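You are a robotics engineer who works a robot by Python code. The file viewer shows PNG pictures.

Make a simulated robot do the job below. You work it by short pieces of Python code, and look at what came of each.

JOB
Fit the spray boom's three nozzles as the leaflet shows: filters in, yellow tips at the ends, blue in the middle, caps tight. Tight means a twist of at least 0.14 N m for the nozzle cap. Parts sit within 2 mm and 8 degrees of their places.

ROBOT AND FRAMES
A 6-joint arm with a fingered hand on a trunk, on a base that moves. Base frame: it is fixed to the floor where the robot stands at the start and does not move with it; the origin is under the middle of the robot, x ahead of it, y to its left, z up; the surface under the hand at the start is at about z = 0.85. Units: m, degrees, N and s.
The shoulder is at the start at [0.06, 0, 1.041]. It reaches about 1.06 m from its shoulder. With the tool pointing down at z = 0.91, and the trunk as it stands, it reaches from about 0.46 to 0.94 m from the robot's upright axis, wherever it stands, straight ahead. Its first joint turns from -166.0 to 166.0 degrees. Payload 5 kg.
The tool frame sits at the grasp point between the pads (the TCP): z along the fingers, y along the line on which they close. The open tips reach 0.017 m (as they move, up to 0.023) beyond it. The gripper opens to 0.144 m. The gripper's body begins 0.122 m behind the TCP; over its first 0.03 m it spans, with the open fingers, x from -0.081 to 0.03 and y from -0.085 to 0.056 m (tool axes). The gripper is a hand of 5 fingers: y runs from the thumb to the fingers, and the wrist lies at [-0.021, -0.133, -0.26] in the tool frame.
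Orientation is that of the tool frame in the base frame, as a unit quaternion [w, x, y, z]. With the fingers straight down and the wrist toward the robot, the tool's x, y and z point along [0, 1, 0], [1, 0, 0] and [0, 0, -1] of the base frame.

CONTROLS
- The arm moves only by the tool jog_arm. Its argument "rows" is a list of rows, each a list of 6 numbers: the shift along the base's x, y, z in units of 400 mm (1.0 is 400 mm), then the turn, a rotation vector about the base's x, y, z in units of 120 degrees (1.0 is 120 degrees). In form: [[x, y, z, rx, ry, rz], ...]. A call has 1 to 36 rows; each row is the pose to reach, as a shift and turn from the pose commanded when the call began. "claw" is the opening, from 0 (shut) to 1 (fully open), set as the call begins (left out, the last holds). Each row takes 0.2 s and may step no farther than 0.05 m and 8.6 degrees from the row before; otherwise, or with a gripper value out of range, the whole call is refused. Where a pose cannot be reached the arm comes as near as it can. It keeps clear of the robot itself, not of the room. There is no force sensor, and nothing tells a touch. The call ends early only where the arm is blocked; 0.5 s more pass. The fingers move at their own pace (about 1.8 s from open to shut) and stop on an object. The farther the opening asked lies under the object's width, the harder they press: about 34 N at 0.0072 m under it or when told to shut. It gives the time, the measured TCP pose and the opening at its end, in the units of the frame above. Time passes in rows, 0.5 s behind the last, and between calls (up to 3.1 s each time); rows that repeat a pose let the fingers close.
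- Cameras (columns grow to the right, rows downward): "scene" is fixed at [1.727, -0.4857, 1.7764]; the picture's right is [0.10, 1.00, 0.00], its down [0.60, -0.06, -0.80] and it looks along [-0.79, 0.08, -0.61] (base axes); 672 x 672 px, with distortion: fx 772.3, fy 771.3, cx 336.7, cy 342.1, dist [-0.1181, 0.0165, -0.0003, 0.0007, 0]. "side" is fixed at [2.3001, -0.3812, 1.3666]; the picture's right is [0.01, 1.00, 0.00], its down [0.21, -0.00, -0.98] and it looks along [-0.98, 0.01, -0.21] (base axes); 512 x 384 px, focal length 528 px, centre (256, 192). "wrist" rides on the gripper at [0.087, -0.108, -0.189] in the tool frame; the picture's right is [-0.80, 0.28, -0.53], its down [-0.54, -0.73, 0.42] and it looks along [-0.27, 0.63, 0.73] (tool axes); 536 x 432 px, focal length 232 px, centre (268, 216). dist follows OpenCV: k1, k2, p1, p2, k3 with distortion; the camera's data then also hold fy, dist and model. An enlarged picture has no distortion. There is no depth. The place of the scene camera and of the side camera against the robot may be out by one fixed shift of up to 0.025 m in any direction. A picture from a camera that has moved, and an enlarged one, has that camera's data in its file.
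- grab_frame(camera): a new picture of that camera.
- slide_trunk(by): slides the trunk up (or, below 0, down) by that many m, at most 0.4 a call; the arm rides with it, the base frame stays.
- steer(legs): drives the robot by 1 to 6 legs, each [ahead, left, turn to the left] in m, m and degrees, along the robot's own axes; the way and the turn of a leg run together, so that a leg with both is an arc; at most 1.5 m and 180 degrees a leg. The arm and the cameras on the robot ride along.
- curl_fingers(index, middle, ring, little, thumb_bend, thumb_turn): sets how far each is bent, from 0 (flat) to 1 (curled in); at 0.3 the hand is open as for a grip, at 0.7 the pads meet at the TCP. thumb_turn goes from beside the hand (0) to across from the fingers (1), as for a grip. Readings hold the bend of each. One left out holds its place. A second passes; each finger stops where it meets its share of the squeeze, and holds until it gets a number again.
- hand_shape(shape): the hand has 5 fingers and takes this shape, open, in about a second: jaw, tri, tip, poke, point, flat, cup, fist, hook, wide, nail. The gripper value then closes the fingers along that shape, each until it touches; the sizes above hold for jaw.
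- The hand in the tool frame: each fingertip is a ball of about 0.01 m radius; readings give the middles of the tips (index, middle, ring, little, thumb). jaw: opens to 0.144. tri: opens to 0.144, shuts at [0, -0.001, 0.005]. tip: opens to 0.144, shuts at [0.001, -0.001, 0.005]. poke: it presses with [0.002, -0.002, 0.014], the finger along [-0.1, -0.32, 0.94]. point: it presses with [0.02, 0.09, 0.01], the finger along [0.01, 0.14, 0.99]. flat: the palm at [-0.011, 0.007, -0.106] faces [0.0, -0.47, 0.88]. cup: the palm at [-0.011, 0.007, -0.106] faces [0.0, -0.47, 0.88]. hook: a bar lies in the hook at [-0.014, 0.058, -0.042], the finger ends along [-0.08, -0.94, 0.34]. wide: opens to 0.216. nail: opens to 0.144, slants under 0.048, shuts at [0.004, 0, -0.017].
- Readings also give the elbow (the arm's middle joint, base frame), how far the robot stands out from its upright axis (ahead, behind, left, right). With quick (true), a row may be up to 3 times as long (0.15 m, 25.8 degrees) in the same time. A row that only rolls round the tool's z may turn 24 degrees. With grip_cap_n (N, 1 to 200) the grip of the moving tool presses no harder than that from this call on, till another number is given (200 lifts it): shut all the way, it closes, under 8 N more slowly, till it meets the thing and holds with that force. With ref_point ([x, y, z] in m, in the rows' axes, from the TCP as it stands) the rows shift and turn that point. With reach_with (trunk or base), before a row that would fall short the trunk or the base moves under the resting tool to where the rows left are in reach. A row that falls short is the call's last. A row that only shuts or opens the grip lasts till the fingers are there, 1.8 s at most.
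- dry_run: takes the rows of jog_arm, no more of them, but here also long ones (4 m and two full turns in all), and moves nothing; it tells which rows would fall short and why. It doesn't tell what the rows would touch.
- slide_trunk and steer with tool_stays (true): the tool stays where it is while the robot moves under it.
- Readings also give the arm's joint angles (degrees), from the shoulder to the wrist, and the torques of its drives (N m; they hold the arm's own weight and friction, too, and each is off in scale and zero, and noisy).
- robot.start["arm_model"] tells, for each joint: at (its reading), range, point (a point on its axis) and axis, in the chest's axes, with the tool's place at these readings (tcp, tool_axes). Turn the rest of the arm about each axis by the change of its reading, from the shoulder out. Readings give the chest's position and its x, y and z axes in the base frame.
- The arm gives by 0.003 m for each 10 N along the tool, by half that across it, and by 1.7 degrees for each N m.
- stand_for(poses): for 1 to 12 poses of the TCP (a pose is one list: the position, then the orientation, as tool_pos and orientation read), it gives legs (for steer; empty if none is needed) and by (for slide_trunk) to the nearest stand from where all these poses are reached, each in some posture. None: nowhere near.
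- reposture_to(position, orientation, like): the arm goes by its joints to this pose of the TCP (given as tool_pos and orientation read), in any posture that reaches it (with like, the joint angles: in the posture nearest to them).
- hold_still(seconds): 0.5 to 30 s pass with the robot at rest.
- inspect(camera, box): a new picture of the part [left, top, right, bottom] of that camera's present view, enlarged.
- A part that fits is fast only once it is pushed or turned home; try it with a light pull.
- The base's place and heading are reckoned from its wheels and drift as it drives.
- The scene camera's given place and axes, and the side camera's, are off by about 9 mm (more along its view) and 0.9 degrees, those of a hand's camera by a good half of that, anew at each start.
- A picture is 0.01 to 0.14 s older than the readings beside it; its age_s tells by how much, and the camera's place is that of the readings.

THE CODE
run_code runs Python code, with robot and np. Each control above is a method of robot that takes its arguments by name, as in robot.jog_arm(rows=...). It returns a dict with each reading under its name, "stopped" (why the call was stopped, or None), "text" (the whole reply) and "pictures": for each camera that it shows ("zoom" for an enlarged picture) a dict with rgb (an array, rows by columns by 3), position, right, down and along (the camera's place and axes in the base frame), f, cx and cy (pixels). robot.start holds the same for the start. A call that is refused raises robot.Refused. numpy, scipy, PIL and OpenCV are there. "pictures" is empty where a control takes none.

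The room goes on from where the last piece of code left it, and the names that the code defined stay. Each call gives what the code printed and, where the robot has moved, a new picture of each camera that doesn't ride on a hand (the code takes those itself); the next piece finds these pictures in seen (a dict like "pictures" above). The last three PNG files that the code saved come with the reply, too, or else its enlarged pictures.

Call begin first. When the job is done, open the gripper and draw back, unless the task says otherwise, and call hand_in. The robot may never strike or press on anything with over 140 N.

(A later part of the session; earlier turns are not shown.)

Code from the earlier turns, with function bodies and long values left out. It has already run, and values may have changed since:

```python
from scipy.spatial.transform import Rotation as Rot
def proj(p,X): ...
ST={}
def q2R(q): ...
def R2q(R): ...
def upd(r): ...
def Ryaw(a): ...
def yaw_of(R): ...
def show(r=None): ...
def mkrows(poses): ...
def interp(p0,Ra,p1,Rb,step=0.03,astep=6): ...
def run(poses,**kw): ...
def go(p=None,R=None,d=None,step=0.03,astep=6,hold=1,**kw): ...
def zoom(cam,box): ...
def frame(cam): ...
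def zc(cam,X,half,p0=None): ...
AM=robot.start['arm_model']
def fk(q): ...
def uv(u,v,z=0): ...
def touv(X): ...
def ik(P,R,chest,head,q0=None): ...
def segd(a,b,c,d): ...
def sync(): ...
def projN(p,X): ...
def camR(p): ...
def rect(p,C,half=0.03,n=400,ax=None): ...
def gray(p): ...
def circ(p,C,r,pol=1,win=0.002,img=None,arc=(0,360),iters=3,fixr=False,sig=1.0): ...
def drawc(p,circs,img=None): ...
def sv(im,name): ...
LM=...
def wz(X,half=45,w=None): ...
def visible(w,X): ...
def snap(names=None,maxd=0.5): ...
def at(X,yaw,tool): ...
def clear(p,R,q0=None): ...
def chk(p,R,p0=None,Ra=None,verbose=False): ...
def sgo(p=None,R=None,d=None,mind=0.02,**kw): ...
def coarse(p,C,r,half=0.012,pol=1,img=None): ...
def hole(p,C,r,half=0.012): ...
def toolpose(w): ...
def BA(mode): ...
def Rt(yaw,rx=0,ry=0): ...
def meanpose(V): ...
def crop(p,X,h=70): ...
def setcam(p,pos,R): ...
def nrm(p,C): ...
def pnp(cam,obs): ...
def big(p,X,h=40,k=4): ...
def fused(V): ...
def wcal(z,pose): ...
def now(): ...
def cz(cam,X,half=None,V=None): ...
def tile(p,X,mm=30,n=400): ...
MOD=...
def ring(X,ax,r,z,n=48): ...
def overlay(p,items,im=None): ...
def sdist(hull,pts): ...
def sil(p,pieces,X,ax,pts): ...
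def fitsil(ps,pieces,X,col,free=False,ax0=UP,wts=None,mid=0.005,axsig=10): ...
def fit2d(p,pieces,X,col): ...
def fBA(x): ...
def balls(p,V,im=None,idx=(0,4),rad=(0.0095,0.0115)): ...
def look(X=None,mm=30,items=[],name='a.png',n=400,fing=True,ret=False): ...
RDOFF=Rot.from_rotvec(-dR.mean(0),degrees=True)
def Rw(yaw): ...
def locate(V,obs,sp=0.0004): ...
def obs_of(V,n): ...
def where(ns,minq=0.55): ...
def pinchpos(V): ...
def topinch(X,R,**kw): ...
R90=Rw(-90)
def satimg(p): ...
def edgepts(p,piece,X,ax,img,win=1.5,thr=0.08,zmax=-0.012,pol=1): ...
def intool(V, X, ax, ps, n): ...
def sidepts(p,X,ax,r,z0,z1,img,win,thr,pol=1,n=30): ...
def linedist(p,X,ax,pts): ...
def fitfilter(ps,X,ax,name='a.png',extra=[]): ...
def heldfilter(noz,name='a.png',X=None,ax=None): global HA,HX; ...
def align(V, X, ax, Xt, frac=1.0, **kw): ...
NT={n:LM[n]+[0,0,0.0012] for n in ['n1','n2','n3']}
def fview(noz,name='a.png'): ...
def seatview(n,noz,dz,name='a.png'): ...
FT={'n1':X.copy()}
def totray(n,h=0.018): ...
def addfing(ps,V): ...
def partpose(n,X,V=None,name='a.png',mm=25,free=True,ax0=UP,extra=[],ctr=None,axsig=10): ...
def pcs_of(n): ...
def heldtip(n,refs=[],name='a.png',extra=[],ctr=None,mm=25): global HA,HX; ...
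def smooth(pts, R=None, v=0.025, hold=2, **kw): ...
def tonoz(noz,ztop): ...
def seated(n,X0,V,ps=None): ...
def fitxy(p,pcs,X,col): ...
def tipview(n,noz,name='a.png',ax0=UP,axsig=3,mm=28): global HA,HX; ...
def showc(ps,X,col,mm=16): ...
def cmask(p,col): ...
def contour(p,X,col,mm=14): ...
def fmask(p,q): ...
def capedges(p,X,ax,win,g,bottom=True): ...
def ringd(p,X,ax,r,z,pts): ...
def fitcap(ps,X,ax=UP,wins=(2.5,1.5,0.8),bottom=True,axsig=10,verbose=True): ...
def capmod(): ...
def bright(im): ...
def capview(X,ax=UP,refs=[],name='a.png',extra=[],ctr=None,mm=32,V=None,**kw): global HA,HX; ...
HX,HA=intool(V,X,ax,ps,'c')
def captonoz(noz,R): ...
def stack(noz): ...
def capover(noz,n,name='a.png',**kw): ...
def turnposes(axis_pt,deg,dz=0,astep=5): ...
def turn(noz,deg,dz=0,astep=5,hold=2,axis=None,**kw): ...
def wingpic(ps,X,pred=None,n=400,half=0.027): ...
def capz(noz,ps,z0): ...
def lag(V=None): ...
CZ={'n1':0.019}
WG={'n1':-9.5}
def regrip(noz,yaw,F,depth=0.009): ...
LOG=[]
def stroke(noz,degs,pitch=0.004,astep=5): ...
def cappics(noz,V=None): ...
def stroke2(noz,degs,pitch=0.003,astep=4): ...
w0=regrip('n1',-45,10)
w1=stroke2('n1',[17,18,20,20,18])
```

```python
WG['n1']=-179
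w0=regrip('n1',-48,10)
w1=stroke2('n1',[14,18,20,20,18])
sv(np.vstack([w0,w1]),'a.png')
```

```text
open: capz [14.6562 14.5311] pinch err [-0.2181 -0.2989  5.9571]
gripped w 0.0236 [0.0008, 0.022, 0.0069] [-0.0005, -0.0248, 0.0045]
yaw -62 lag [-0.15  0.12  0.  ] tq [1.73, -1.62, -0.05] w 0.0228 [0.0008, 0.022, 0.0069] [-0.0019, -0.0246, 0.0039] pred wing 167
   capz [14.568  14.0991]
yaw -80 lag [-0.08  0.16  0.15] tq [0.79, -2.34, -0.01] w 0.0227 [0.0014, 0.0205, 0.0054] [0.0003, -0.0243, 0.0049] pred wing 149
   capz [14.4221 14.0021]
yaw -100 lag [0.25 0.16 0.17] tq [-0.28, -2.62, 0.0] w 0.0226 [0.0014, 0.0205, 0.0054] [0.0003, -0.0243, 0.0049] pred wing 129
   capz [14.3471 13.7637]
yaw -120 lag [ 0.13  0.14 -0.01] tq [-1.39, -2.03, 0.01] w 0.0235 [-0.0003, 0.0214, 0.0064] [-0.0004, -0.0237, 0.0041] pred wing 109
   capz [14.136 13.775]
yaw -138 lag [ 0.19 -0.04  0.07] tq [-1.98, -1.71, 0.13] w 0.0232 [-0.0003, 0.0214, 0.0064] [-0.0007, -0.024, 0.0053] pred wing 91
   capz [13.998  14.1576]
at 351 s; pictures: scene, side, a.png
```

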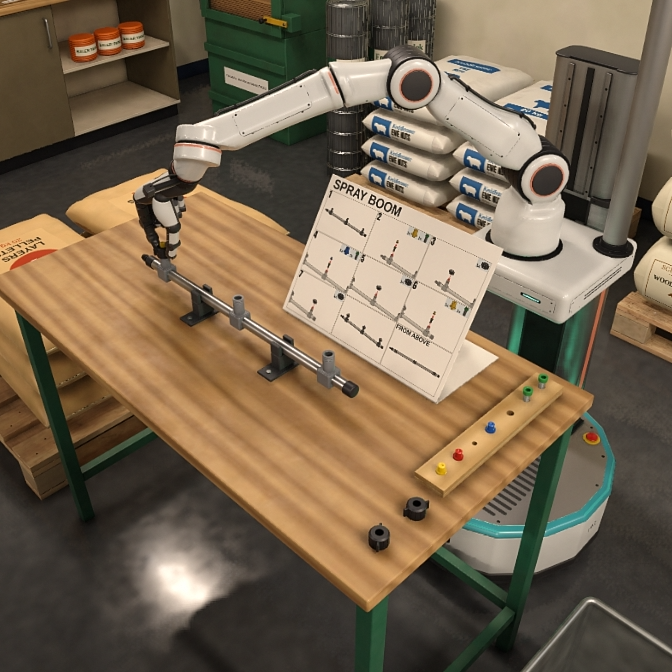

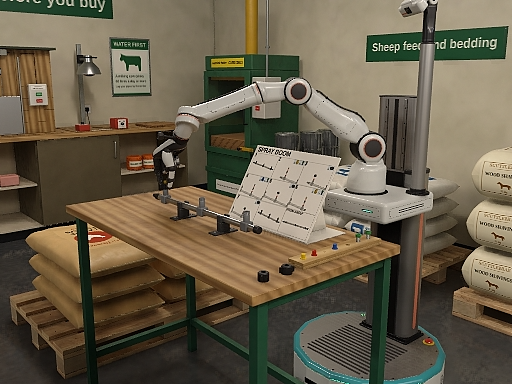

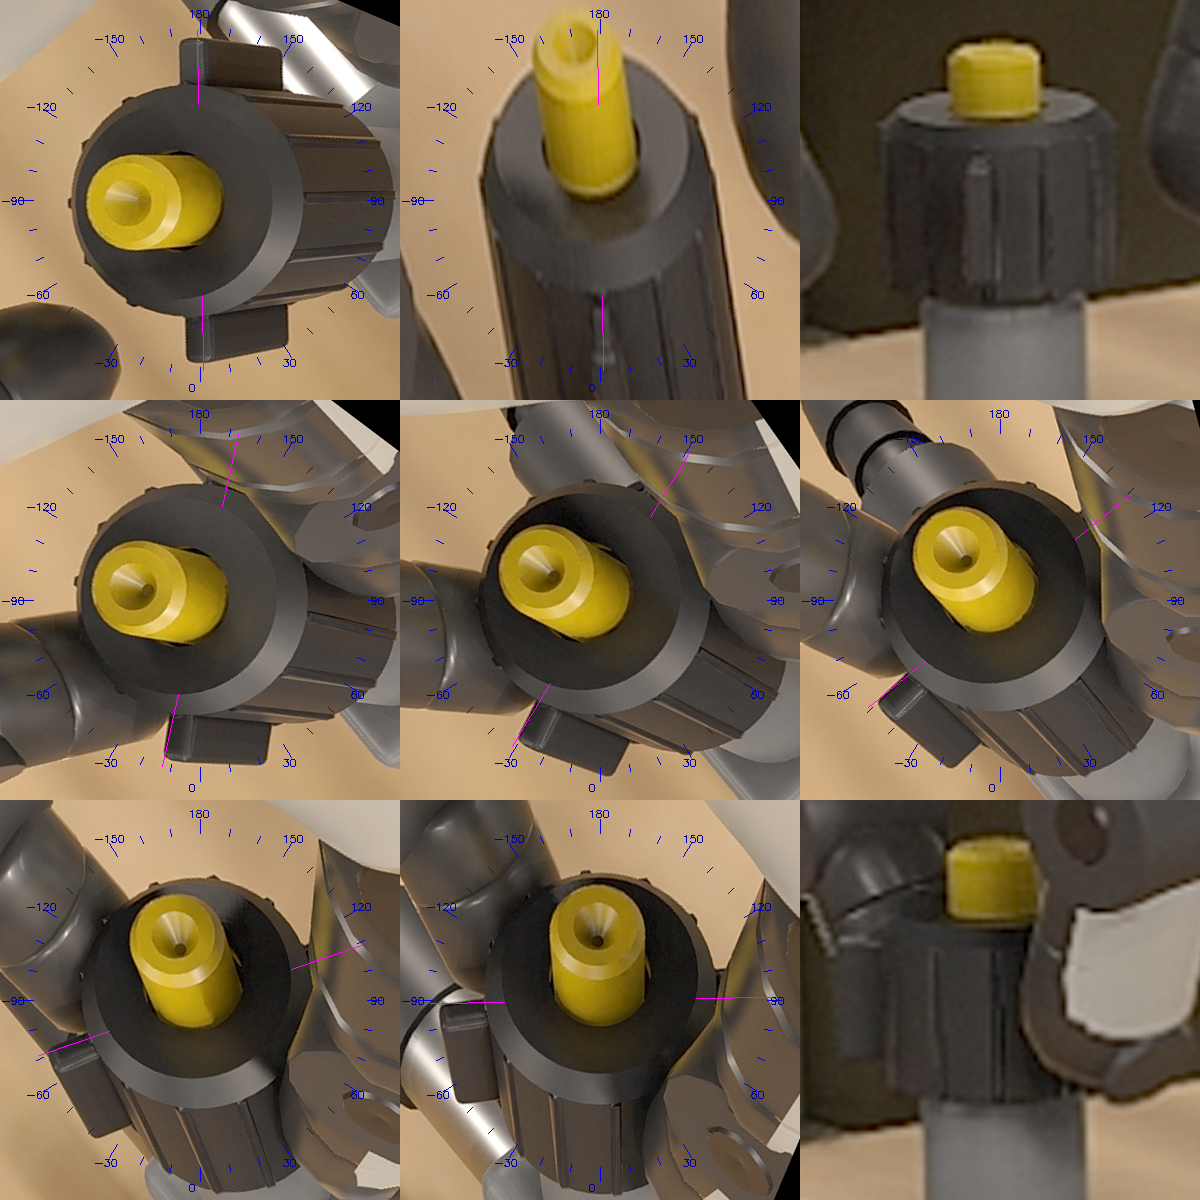

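```python
WG['n1']=-83
w0=regrip('n1',-42,10)
w1=stroke2('n1',[10,10,10,8,10])
sv(np.vstack([w0,w1]),'a.png')
```

```text
open: capz [13.998  13.3307] pinch err [-0.2967  0.1436  5.6724]
gripped w 0.0248 [0.0001, 0.0216, 0.0056] [-0.0003, -0.0244, 0.0038]
yaw -52 lag [-0.17  0.16 -0.07] tq [2.41, -0.02, 0.08] w 0.0236 [0.0001, 0.0216, 0.0056] [-0.0021, -0.0238, 0.0037] pred wing -93
   capz [13.9552 12.953 ]
yaw -62 lag [-0.17  0.23  0.21] tq [1.61, -0.61, 0.06] w 0.0235 [0.0001, 0.0216, 0.0056] [-0.0021, -0.0238, 0.0037] pred wing -103
   capz [13.9455 13.259 ]
yaw -72 lag [-0.12 -0.07  0.47] tq [1.72, -1.34, 0.17] w 0.0235 [0.0001, 0.021, 0.0065] [-0.002, -0.0246, 0.0039] pred wing -113
   capz [13.8528 12.8133]
yaw -80 lag [ 0.1  -0.07  0.44] tq [1.15, -2.12, 0.25] w 0.0236 [0.0001, 0.021, 0.0065] [0.0, -0.0247, 0.0031] pred wing -121
   capz [13.8207 12.8478]
yaw -90 lag [0.16 0.12 0.91] tq [-0.04, -2.65, 0.19] w 0.0236 [0.0012, 0.0209, 0.0059] [-0.0039, -0.0249, 0.0043] pred wing -131
   capz [13.838  13.0032]
at 366 s; pictures: scene, side, a.png
```

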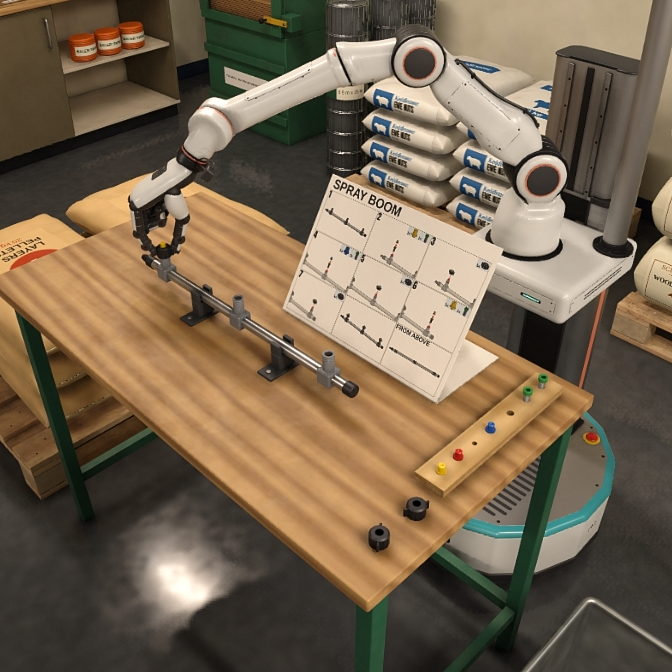

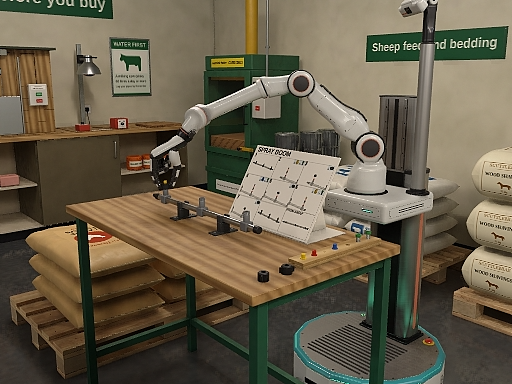

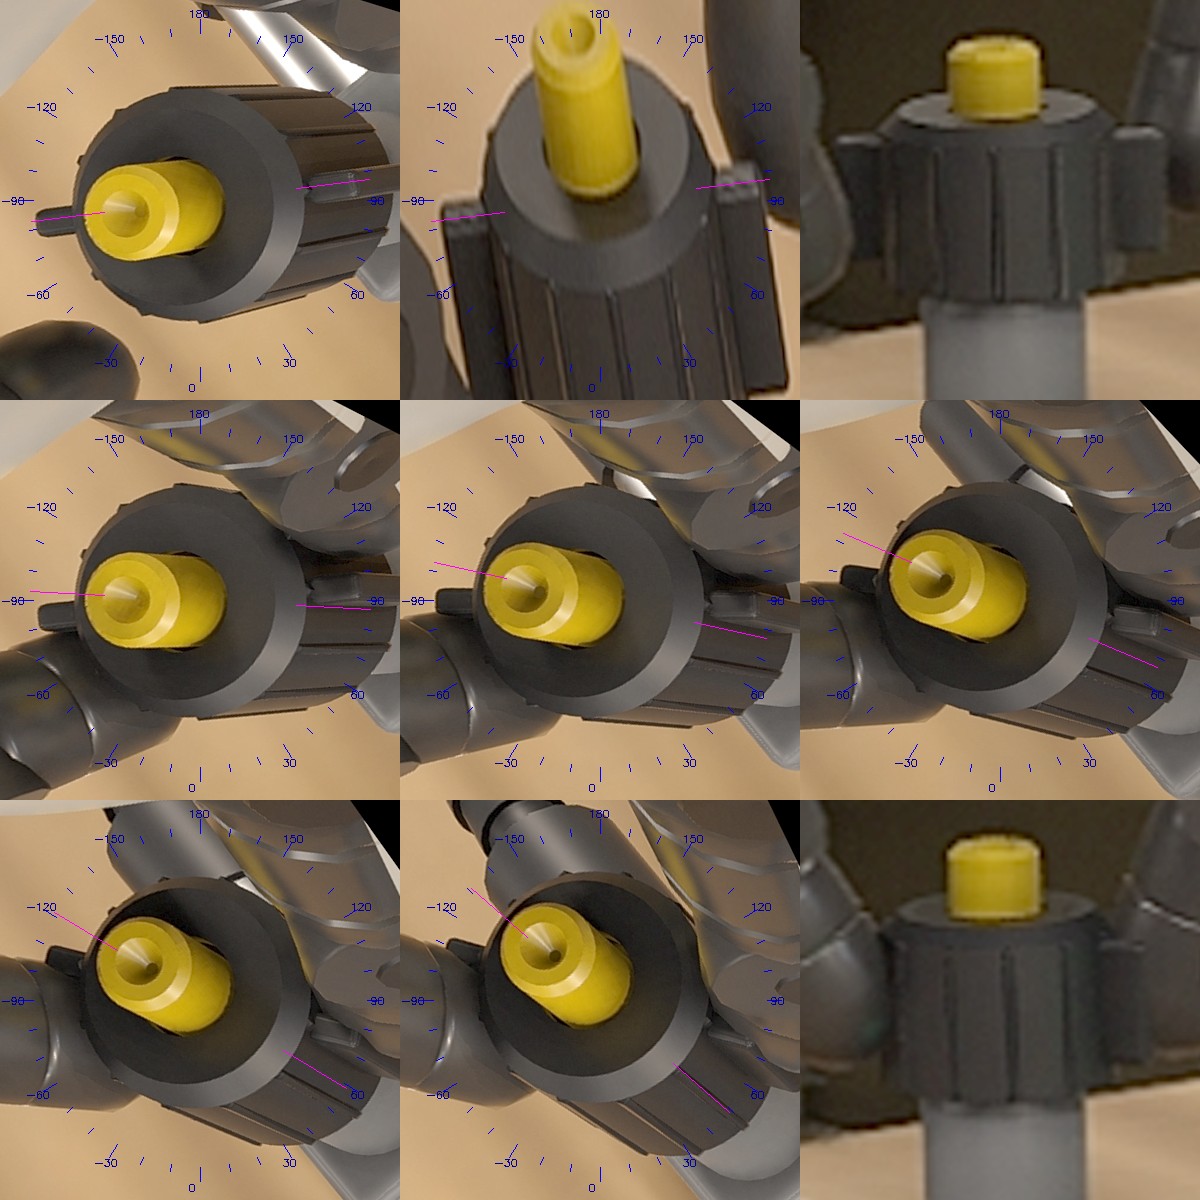

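```python
def tq(n=12):
    return np.mean([upd(robot.hold_still(seconds=0.5))['joint torques'] for i in range(n)],0)
def wrench(dt):
    r=ST['r']; q=r['joint angles']; Rc=Rot.from_euler('z',r['robot x, y, heading'][2],degrees=True)
    R=Rot.identity(); J=[]; p,_,pts=fk(q)
    for i in range(7):
        a=R.apply(AM['axis'][i])
        if i!=2:
            J.append(np.r_[Rc.apply(np.cross(a,p-pts[i])),Rc.apply(a)]); R=R*Rot.from_rotvec(np.array(AM['axis'][i])/np.linalg.norm(AM['axis'][i])*(q[i]-AM['at'][i]),degrees=True)
    return np.linalg.solve(np.array(J),np.array(dt)[[0,1,3,4,5,6]]),np.array(J)
t1=tq(); l1=lag(); V,ps,z=cappics('n1'); wa=wingpic(ps,NT['n1']+[0,0,CZ['n1']],-107)
go(claw=0.052/0.144+0.005,hold=5)
t0=tq(); l0=lag(); print(t1,t0,t1-t0,'lag',l1,l0); W,J=wrench(t1-t0); print('wrench',W); print(J[-1])
V,ps,z=cappics('n1'); print(z)
sv(np.vstack([wa,wingpic(ps,NT['n1']+[0,0,CZ['n1']],-107)]),'a.png')
```

```text
[  4.3317 -38.1117   1.0808 -18.6275  -0.1617  -2.5258   0.185 ] [  1.1658 -37.4133   1.1183 -18.0358   0.2492  -2.2383  -0.075 ] [ 3.1658 -0.6983 -0.0375 -0.5917 -0.4108 -0.2875  0.26  ] lag [0.1053 0.1968 1.0001] [0.2278 0.2999 0.0547]
wrench [-3.3207 -0.2778  0.7949 -0.0013  0.041  -0.5465]
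[ 0.0501 -0.0172  0.0128 -0.0034 -0.6028 -0.7979]
[0.0138 0.0127]
at 380 s; pictures: scene, side, a.png
```

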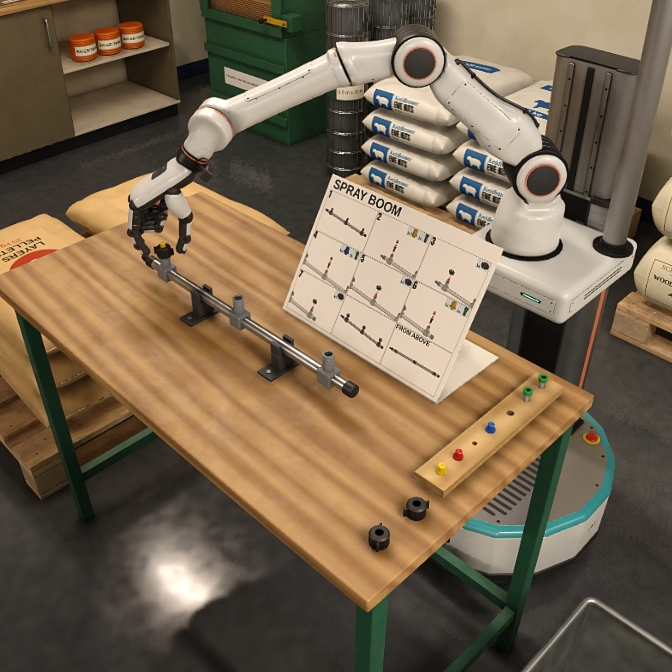

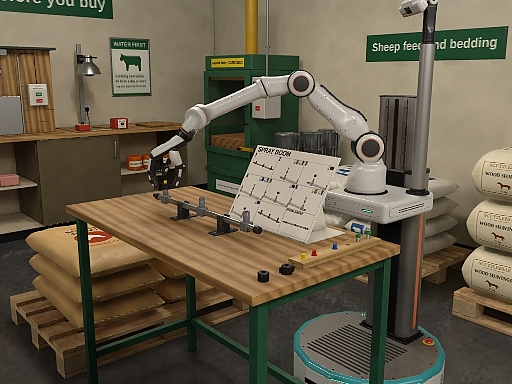

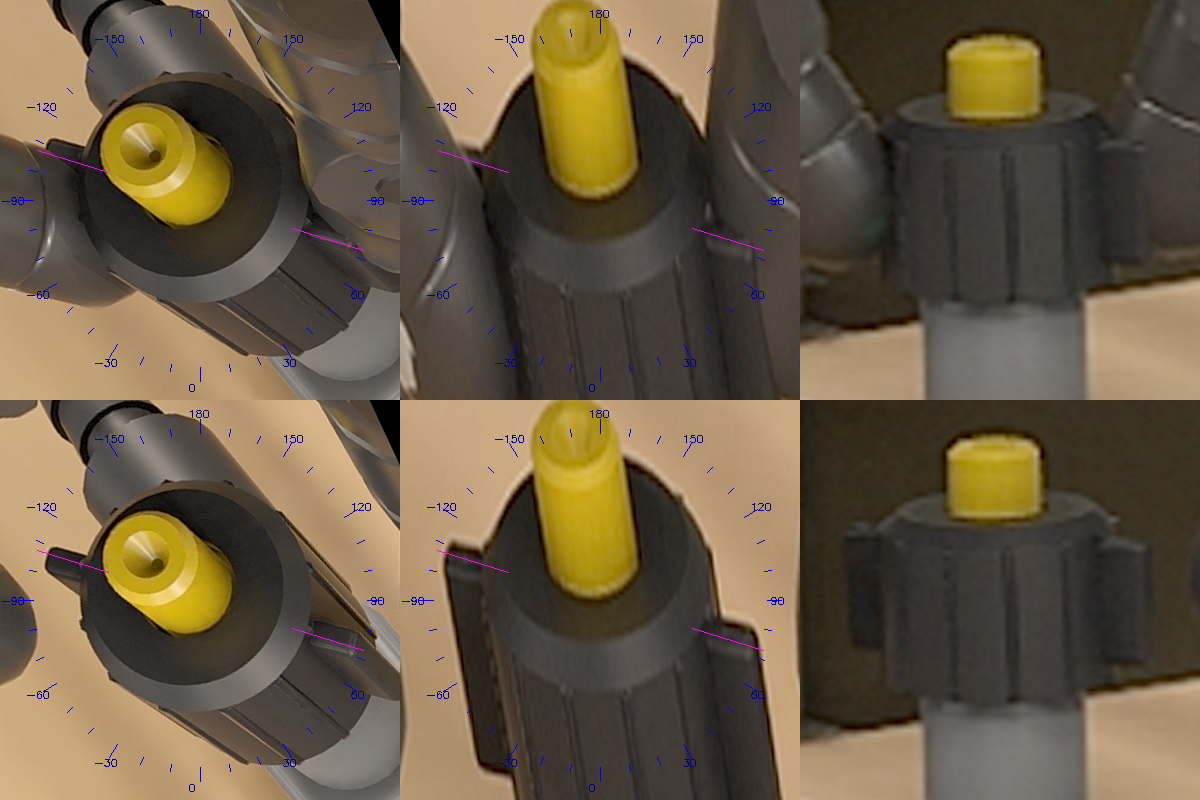

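```python
go(d=[0,0,0.05],step=0.012,hold=0)
go(claw=0.028/0.144+0.005,hold=1)
totray('f2')
V=where(['f2','b']); e=pinchpos(V)-LM['f2']; print(e*1000)
go(d=[-e[0]*0.7,-e[1]*0.7,-e[2]-0.0032],step=0.007,hold=3)
V=where(['f2','b']); e=pinchpos(V)-LM['f2']; print(e*1000); show()
look(LM['f2']-[0,0,0.004]);
```

```text
f2 q 0.76; b q 1.00; corr [ 0.1153 -0.872   0.1838]
[-0.1391 -0.7048 18.3144]
f2 q 0.86; b q 1.00; corr [ 0.4308 -0.2971  0.0173]
[-0.2487  0.0946 -3.0321]
t 396.7 p [0.7282, -0.0474, 0.8935] yaw -90.0 z [-0.002  0.    -1.   ] w 0.0262 stop None J [-51.8, 14.7, 0.0, 125.2, -65.5, 62.2, 109.5]
at 397 s; pictures: scene, side, a.png
```

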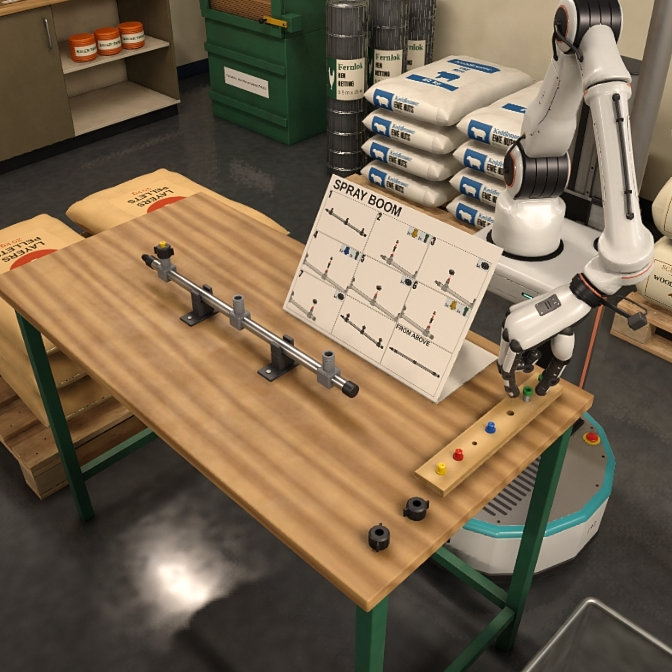

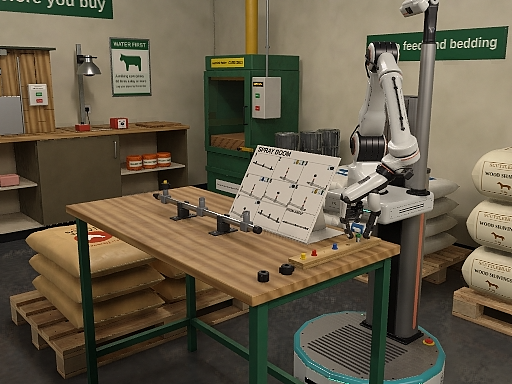

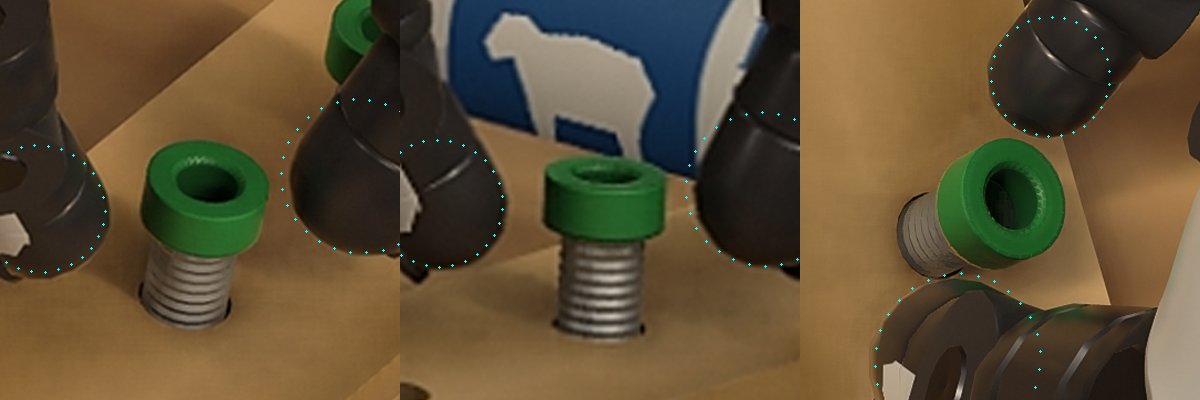

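```python
go(d=[0,-0.0003,-0.0005],hold=2)
r=go(claw=0,grip_cap_n=6,hold=8); show(); print(r['fingertips'])
go(d=[0,0,0.012],step=0.003,hold=0); go(d=[0,0,0.028],step=0.007,hold=3)
def heldfilter(noz,name='a.png',X=None,ax=None):
    global HX,HA
    V=where([noz],minq=0.5) if noz else now(); P,R=V['pose']
    if X is None: X=P+R.apply(HX); ax=R.apply(HA)
    ps=addfing([cz('scene',X),cz('side',X),cz('wrist',X,V=V)],V)
    X,ax=fitfilter(ps,X,ax,name); HX,HA=intool(V,X,ax,ps,'f'); print(' in tool',HX*1000,np.degrees(HA[:2]).round(1),'w',ST['r']['grip_width'])
    return X,ax,V,ps
HX=np.array([0.001,-0.0006,0.0008]);HA=np.array([0,0,-1.])
X,ax,V,ps=heldfilter(None)
```

```text
t 400.0 p [0.7293, -0.0468, 0.8908] yaw -90.0 z [-0.002  0.    -1.   ] w 0.0119 stop None J [-51.7, 14.8, 0.0, 125.2, -65.6, 62.0, 109.6]
[[0.0018, 0.0165, 0.0058], [-0.0115, -0.0027, -0.0823], [-0.0342, -0.0063, -0.0924], [-0.0519, -0.0078, -0.1004], [-0.0001, -0.0174, 0.0042]]
filter top [ 0.7308 -0.0476  0.9319] tilt [ 0.  -3.6] [(56, 0.05), None, (30, 0.03)]
 in tool [1.6225 0.2996 0.4837] [-0.1  3.6] w 0.0088
at 403 s; pictures: scene, side, a.png
```

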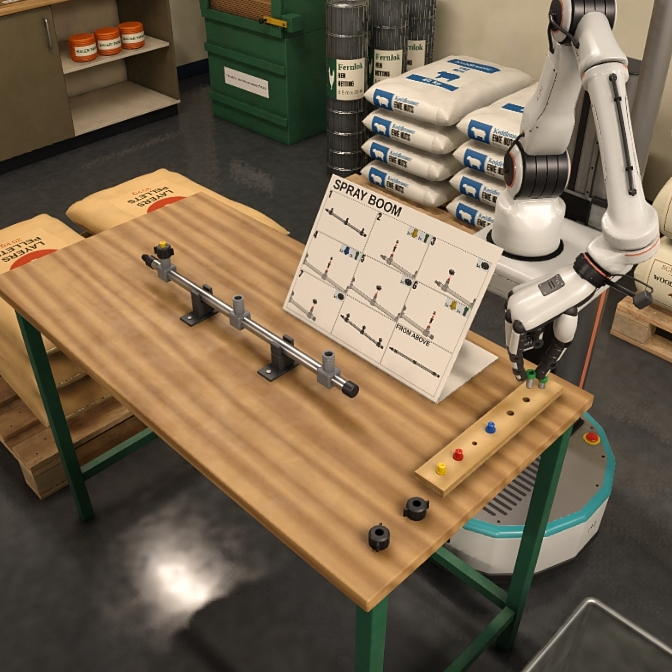

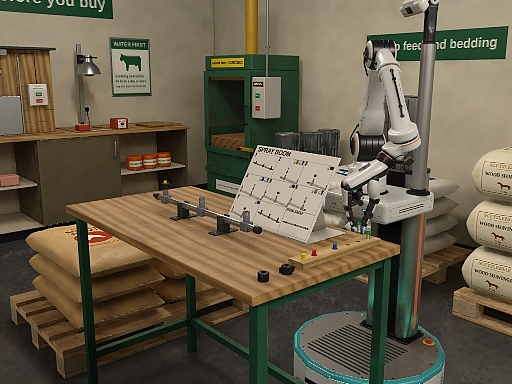

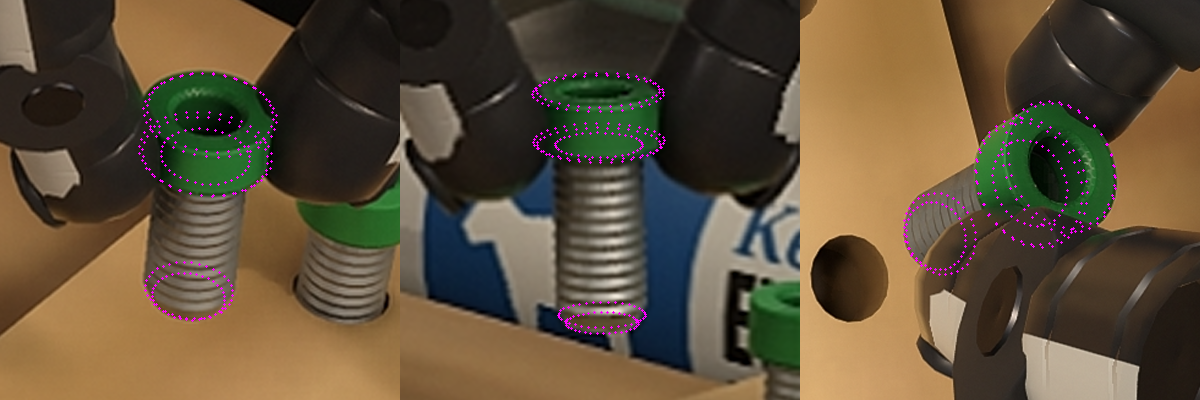

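```python
def filtertonoz(noz):
    t=touv(ST['cp'])
    smooth([uv(0.55,t[1],0.97),uv(0.555,0.77,1.03)],hold=0)
    tgt=NT[noz]+[0,0.03,0.07]
    smooth([uv(touv(tgt)[0]+0.03,0.76,1.035),tgt],v=0.035,hold=3)
filtertonoz('n2')
X,ax,V,ps=heldfilter('n2','b.png')
align(V,X,ax,NT['n2']+[0,0,0.034+0.005],step=0.008,astep=1.5,hold=3)
X,ax,V,ps=fview('n2'); show()
```

```text
n2 q 1.00; corr [ 0.092  -0.1675  0.0557]
filter top [ 0.4709 -0.5259  1.0186] tilt [ 2.4 -3.7] [(60, -0.11), None, (5, 0.05)]
 in tool [ 0.772  -0.1382  1.1861] [2.6 3.6] w 0.0087
filter top [ 0.4712 -0.5557  0.9885] tilt [-2.1  0.5] [(60, -0.03), (35, -0.66), (31, 0.02)]
 in tool [ 0.9936 -0.2091  1.2924] [0.2 3. ] w 0.0087
top-nozzle [ 0.2716  0.0578 39.0631] bottom [ 1.5454 -0.2137  5.0881]
t 415.8 p [0.4704, -0.5562, 0.9909] yaw -90.0 z [ 0.042  -0.0619 -0.9972] w 0.0087 stop None J [22.2, 17.2, 0.0, 106.7, -35.6, 21.8, 38.1]
at 416 s; pictures: scene, side, b.png, a.png
```

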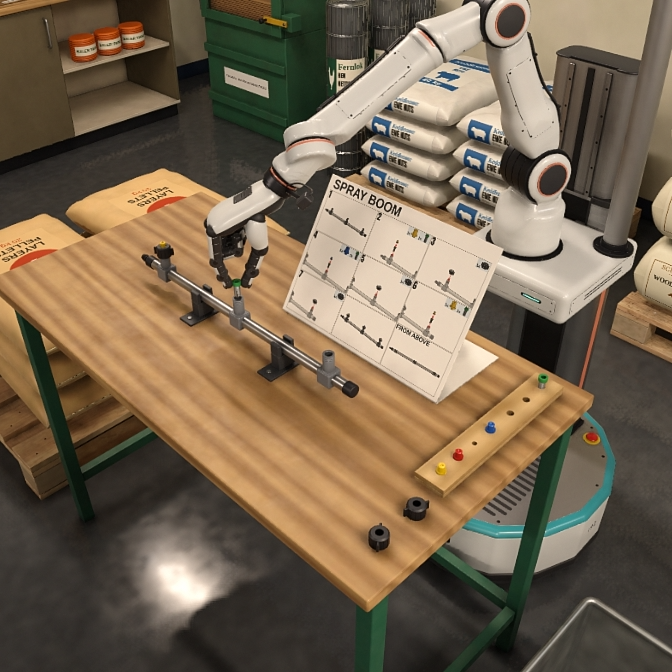

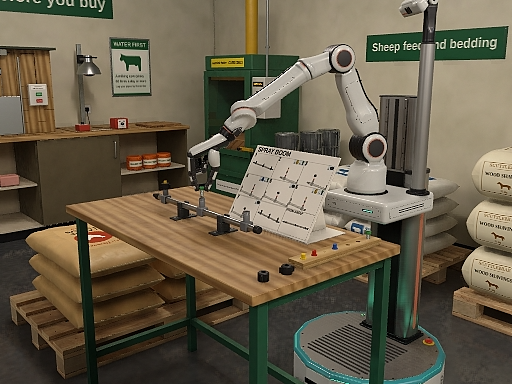

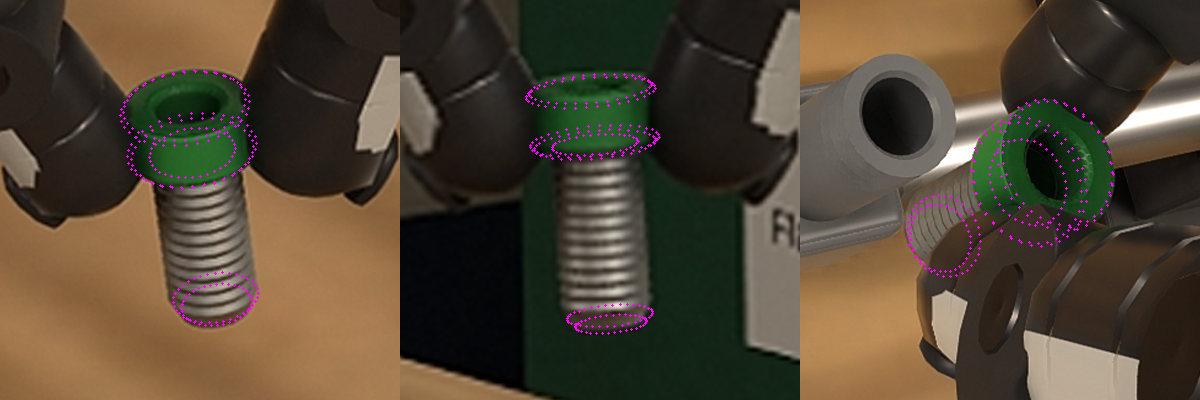

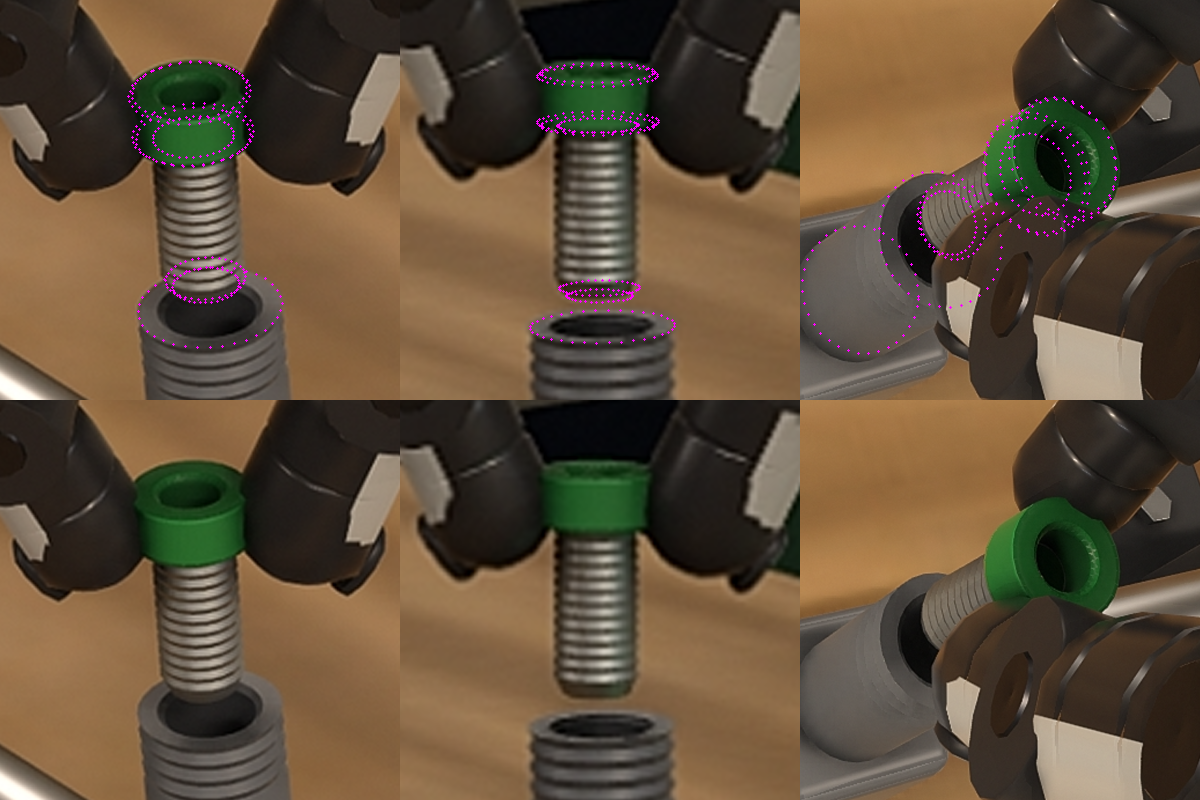

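```python
align(V,X,ax,NT['n2']+[0,0.0004,0.034+0.002],frac=0.9,step=0.01,astep=0.7,hold=2)
X,ax,V,ps=fview('n2','b.png')
b=X-0.034*ax-NT['n2']
if np.linalg.norm(b[:2])<0.0015:
    go(d=[-b[0]*0.6,-b[1]*0.6+0.0002,-0.001],hold=0); go(d=[0,0,-0.008],step=0.002,hold=2)
    X,ax,V,ps=fview('n2'); show()
```

```text
filter top [ 0.4719 -0.555   0.9862] tilt [2.6 0.9] [(57, -0.02), (32, -0.52), (6, 0.79)]
 in tool [ 1.7287 -0.6843  0.3948] [3.3 2.3] w 0.0087
top-nozzle [ 0.9717  0.766  36.7874] bottom [-0.588   0.2134  2.8277]
filter top [ 0.4708 -0.555   0.9763] tilt [ 2.2 -0.4] [(27, -0.15), (22, -0.57), (4, 0.05)]
 in tool [ 0.8415 -0.2222  1.5899] [2.9 3.6] w 0.0083
top-nozzle [-0.1169  0.7039 26.8604] bottom [-1.4221  0.9377 -7.1138]
t 418.8 p [0.4695, -0.5551, 0.9784] yaw -89.8 z [ 0.0121 -0.0559 -0.9984] w 0.0083 stop None J [21.4, 18.4, 0.0, 106.7, -40.9, 22.4, 42.4]
at 419 s; pictures: scene, side, b.png, a.png
```

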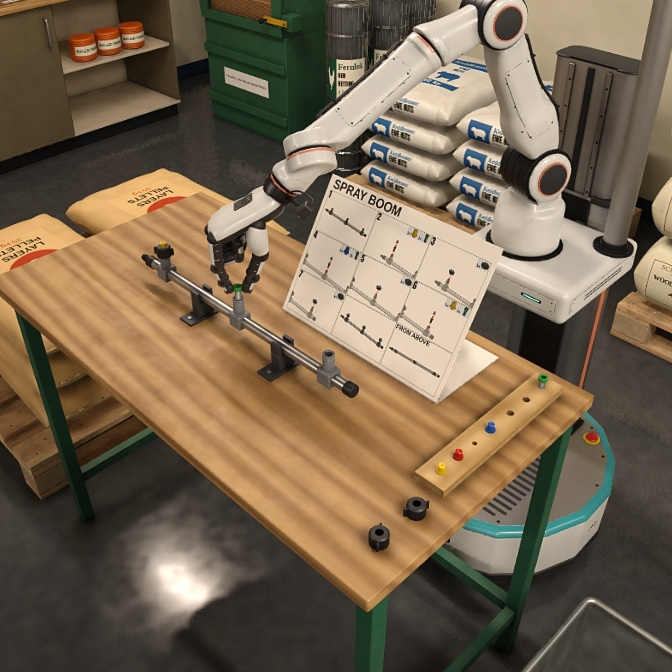

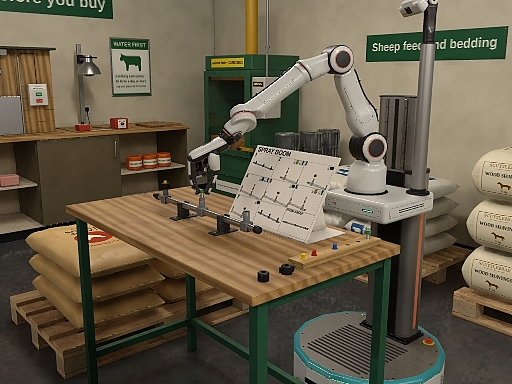

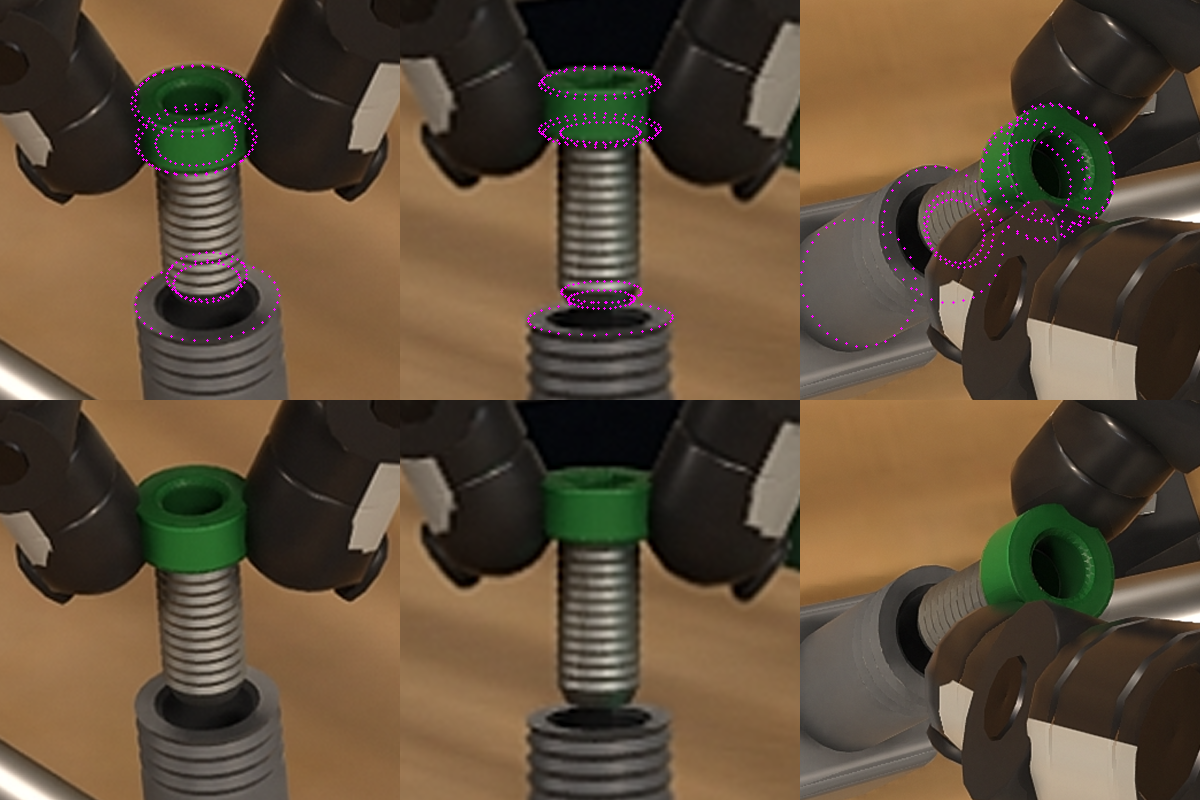

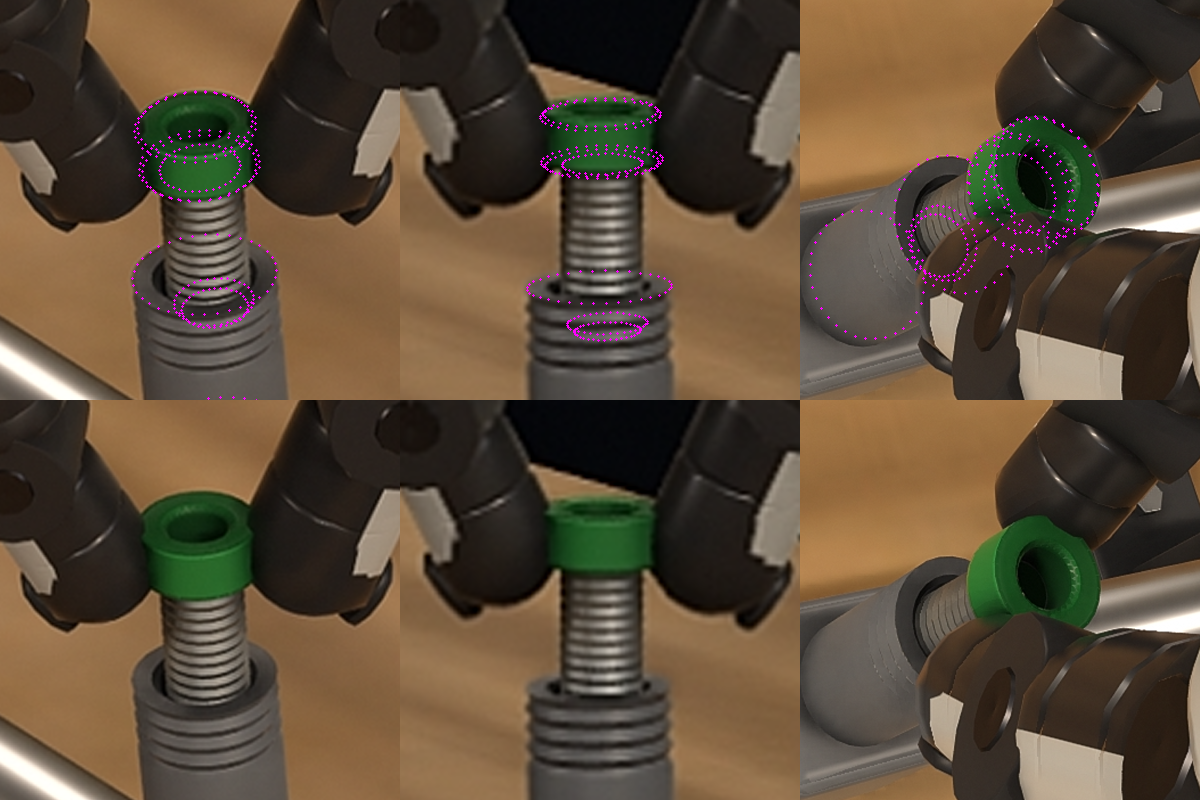

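```python
go(d=[0,-0.0004,-0.015],step=0.0025,hold=2)
X,ax,V,ps=fview('n2','b.png')
if (X-NT['n2'])[2]<0.0135:
    go(claw=0.028/0.144+0.005,hold=5)
    go(d=[0,0,0.03],R=R90,step=0.01,hold=3)
    X,ax,V,ps=seatview('f2','n2',0.008)
    FT['n2']=fitxy(ps[0],MOD['f'][:1],NT['n2']+[0,0,0.008],'g'); print((FT['n2']-NT['n2'])*1000); FX=X.copy()
```

```text
filter top [ 0.4711 -0.5552  0.9609] tilt [1.8 5.4] [None, None, (13, -0.18)]
 in tool [ 0.9361 -0.5105  1.478 ] [ 2.5 -2.2] w 0.0083
top-nozzle [ 0.1674  0.5402 11.5266] bottom [ -0.9201  -2.675  -22.3035]
top [ 0.4709 -0.5553  0.9571] tilt deg [3.6 0.7] in tool mm [ 0.32 -0.24 35.52] [(165, 0.08, 1.0), (86, -0.15, 0.78), (103, 0.07, 0.79)]
top-nozzle [-0.0662  0.4717  7.6472]
[0.2455 0.5264 8.    ]
at 424 s; pictures: scene, side, b.png, a.png
```

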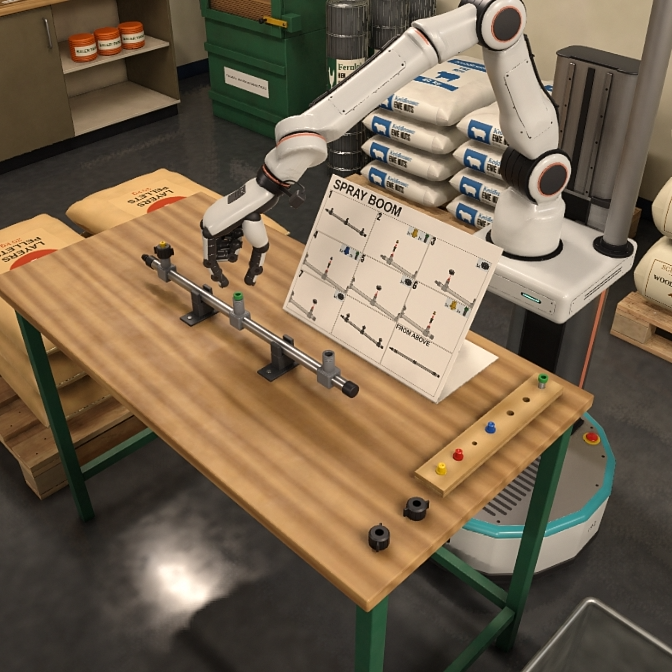

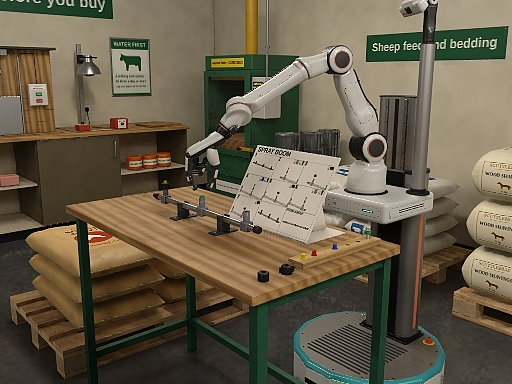

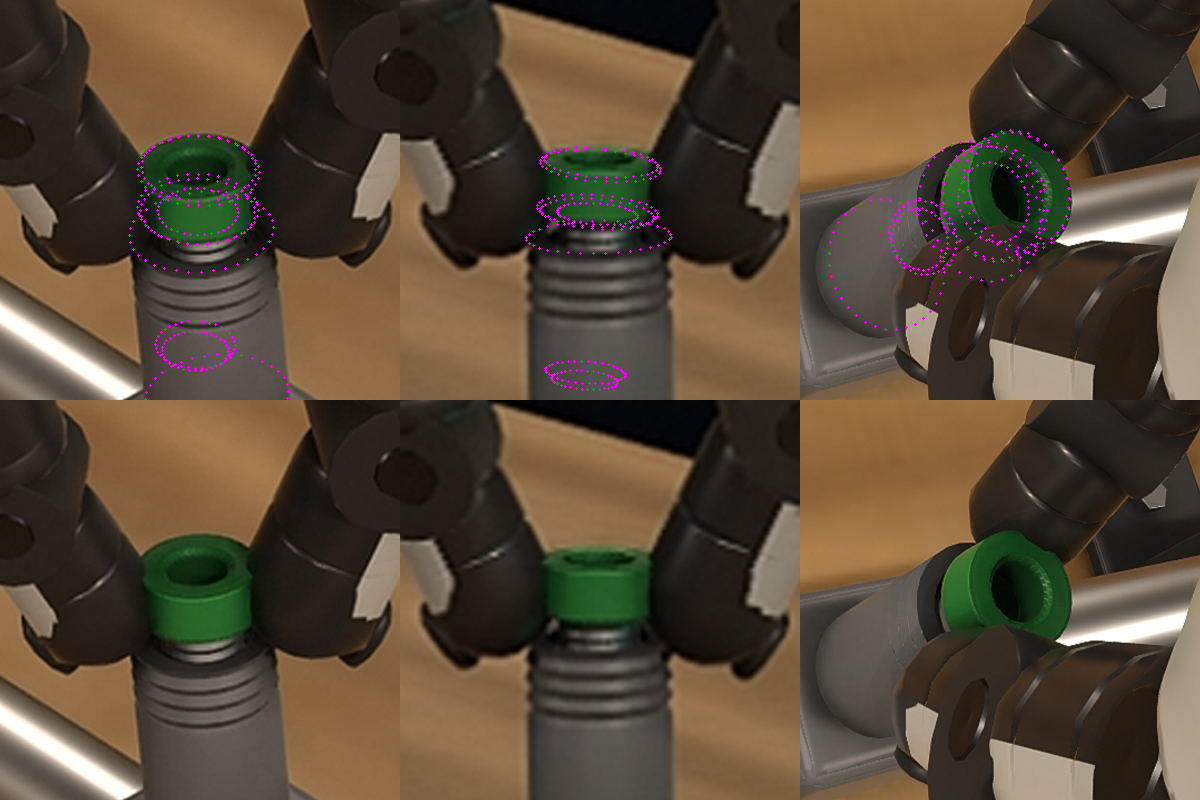

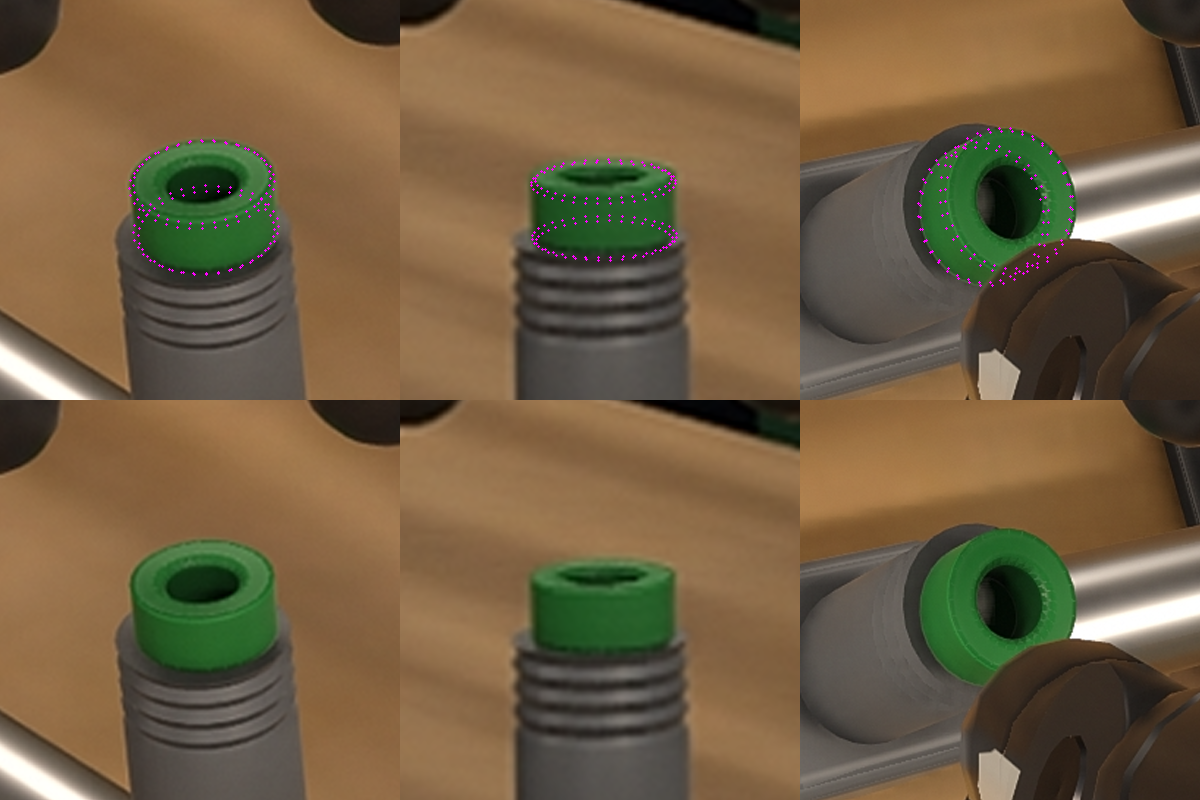

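```python
PINCH=np.array([0.0008,-0.0008,0.0045])
go(claw=0.022/0.144+0.005,hold=1)
totray('b')
V=where(['b','r'][:1]); e=pinchpos(V)-LM['b']; print(e*1000)
go(d=[-e[0]*0.7,-e[1]*0.7,-e[2]+0.0015],step=0.006,hold=3)
V=where(['b','y1']); e=pinchpos(V)-LM['b']; print(e*1000)
go(d=[-e[0]*0.7,-e[1]*0.7,-e[2]-0.0021],step=0.0015,hold=3)
V=where(['b','y1']); e=pinchpos(V)-LM['b']; print(e*1000); show(); print(ST['r']['fingertips'])
look(LM['b']-[0,0,0.004]);
```

```text
b q 0.76; corr [-0.1804 -1.0781  0.5956]
[-0.2842 -0.698  18.7193]
b q 0.76; y1 q 1.00; corr [ 0.2964 -0.7361  0.2123]
[ 0.0749 -0.6198  1.7757]
b q 0.81; y1 q 1.00; corr [-0.0826 -1.2419  0.9936]
[ 0.4936 -0.6379 -1.4   ]
t 437.4 p [0.8007, -0.1325, 0.8857] yaw -89.9 z [-0.002  0.002 -1.   ] w 0.0234 stop None J [-41.7, 24.9, 0.0, 111.2, -66.4, 58.9, 101.3]
[[-0.0004, 0.0206, 0.0065], [-0.0134, -0.0052, -0.0669], [-0.035, -0.0104, -0.0774], [-0.0525, -0.0123, -0.0868], [-0.0002, -0.0228, 0.004]]
at 437 s; pictures: scene, side, a.png
```

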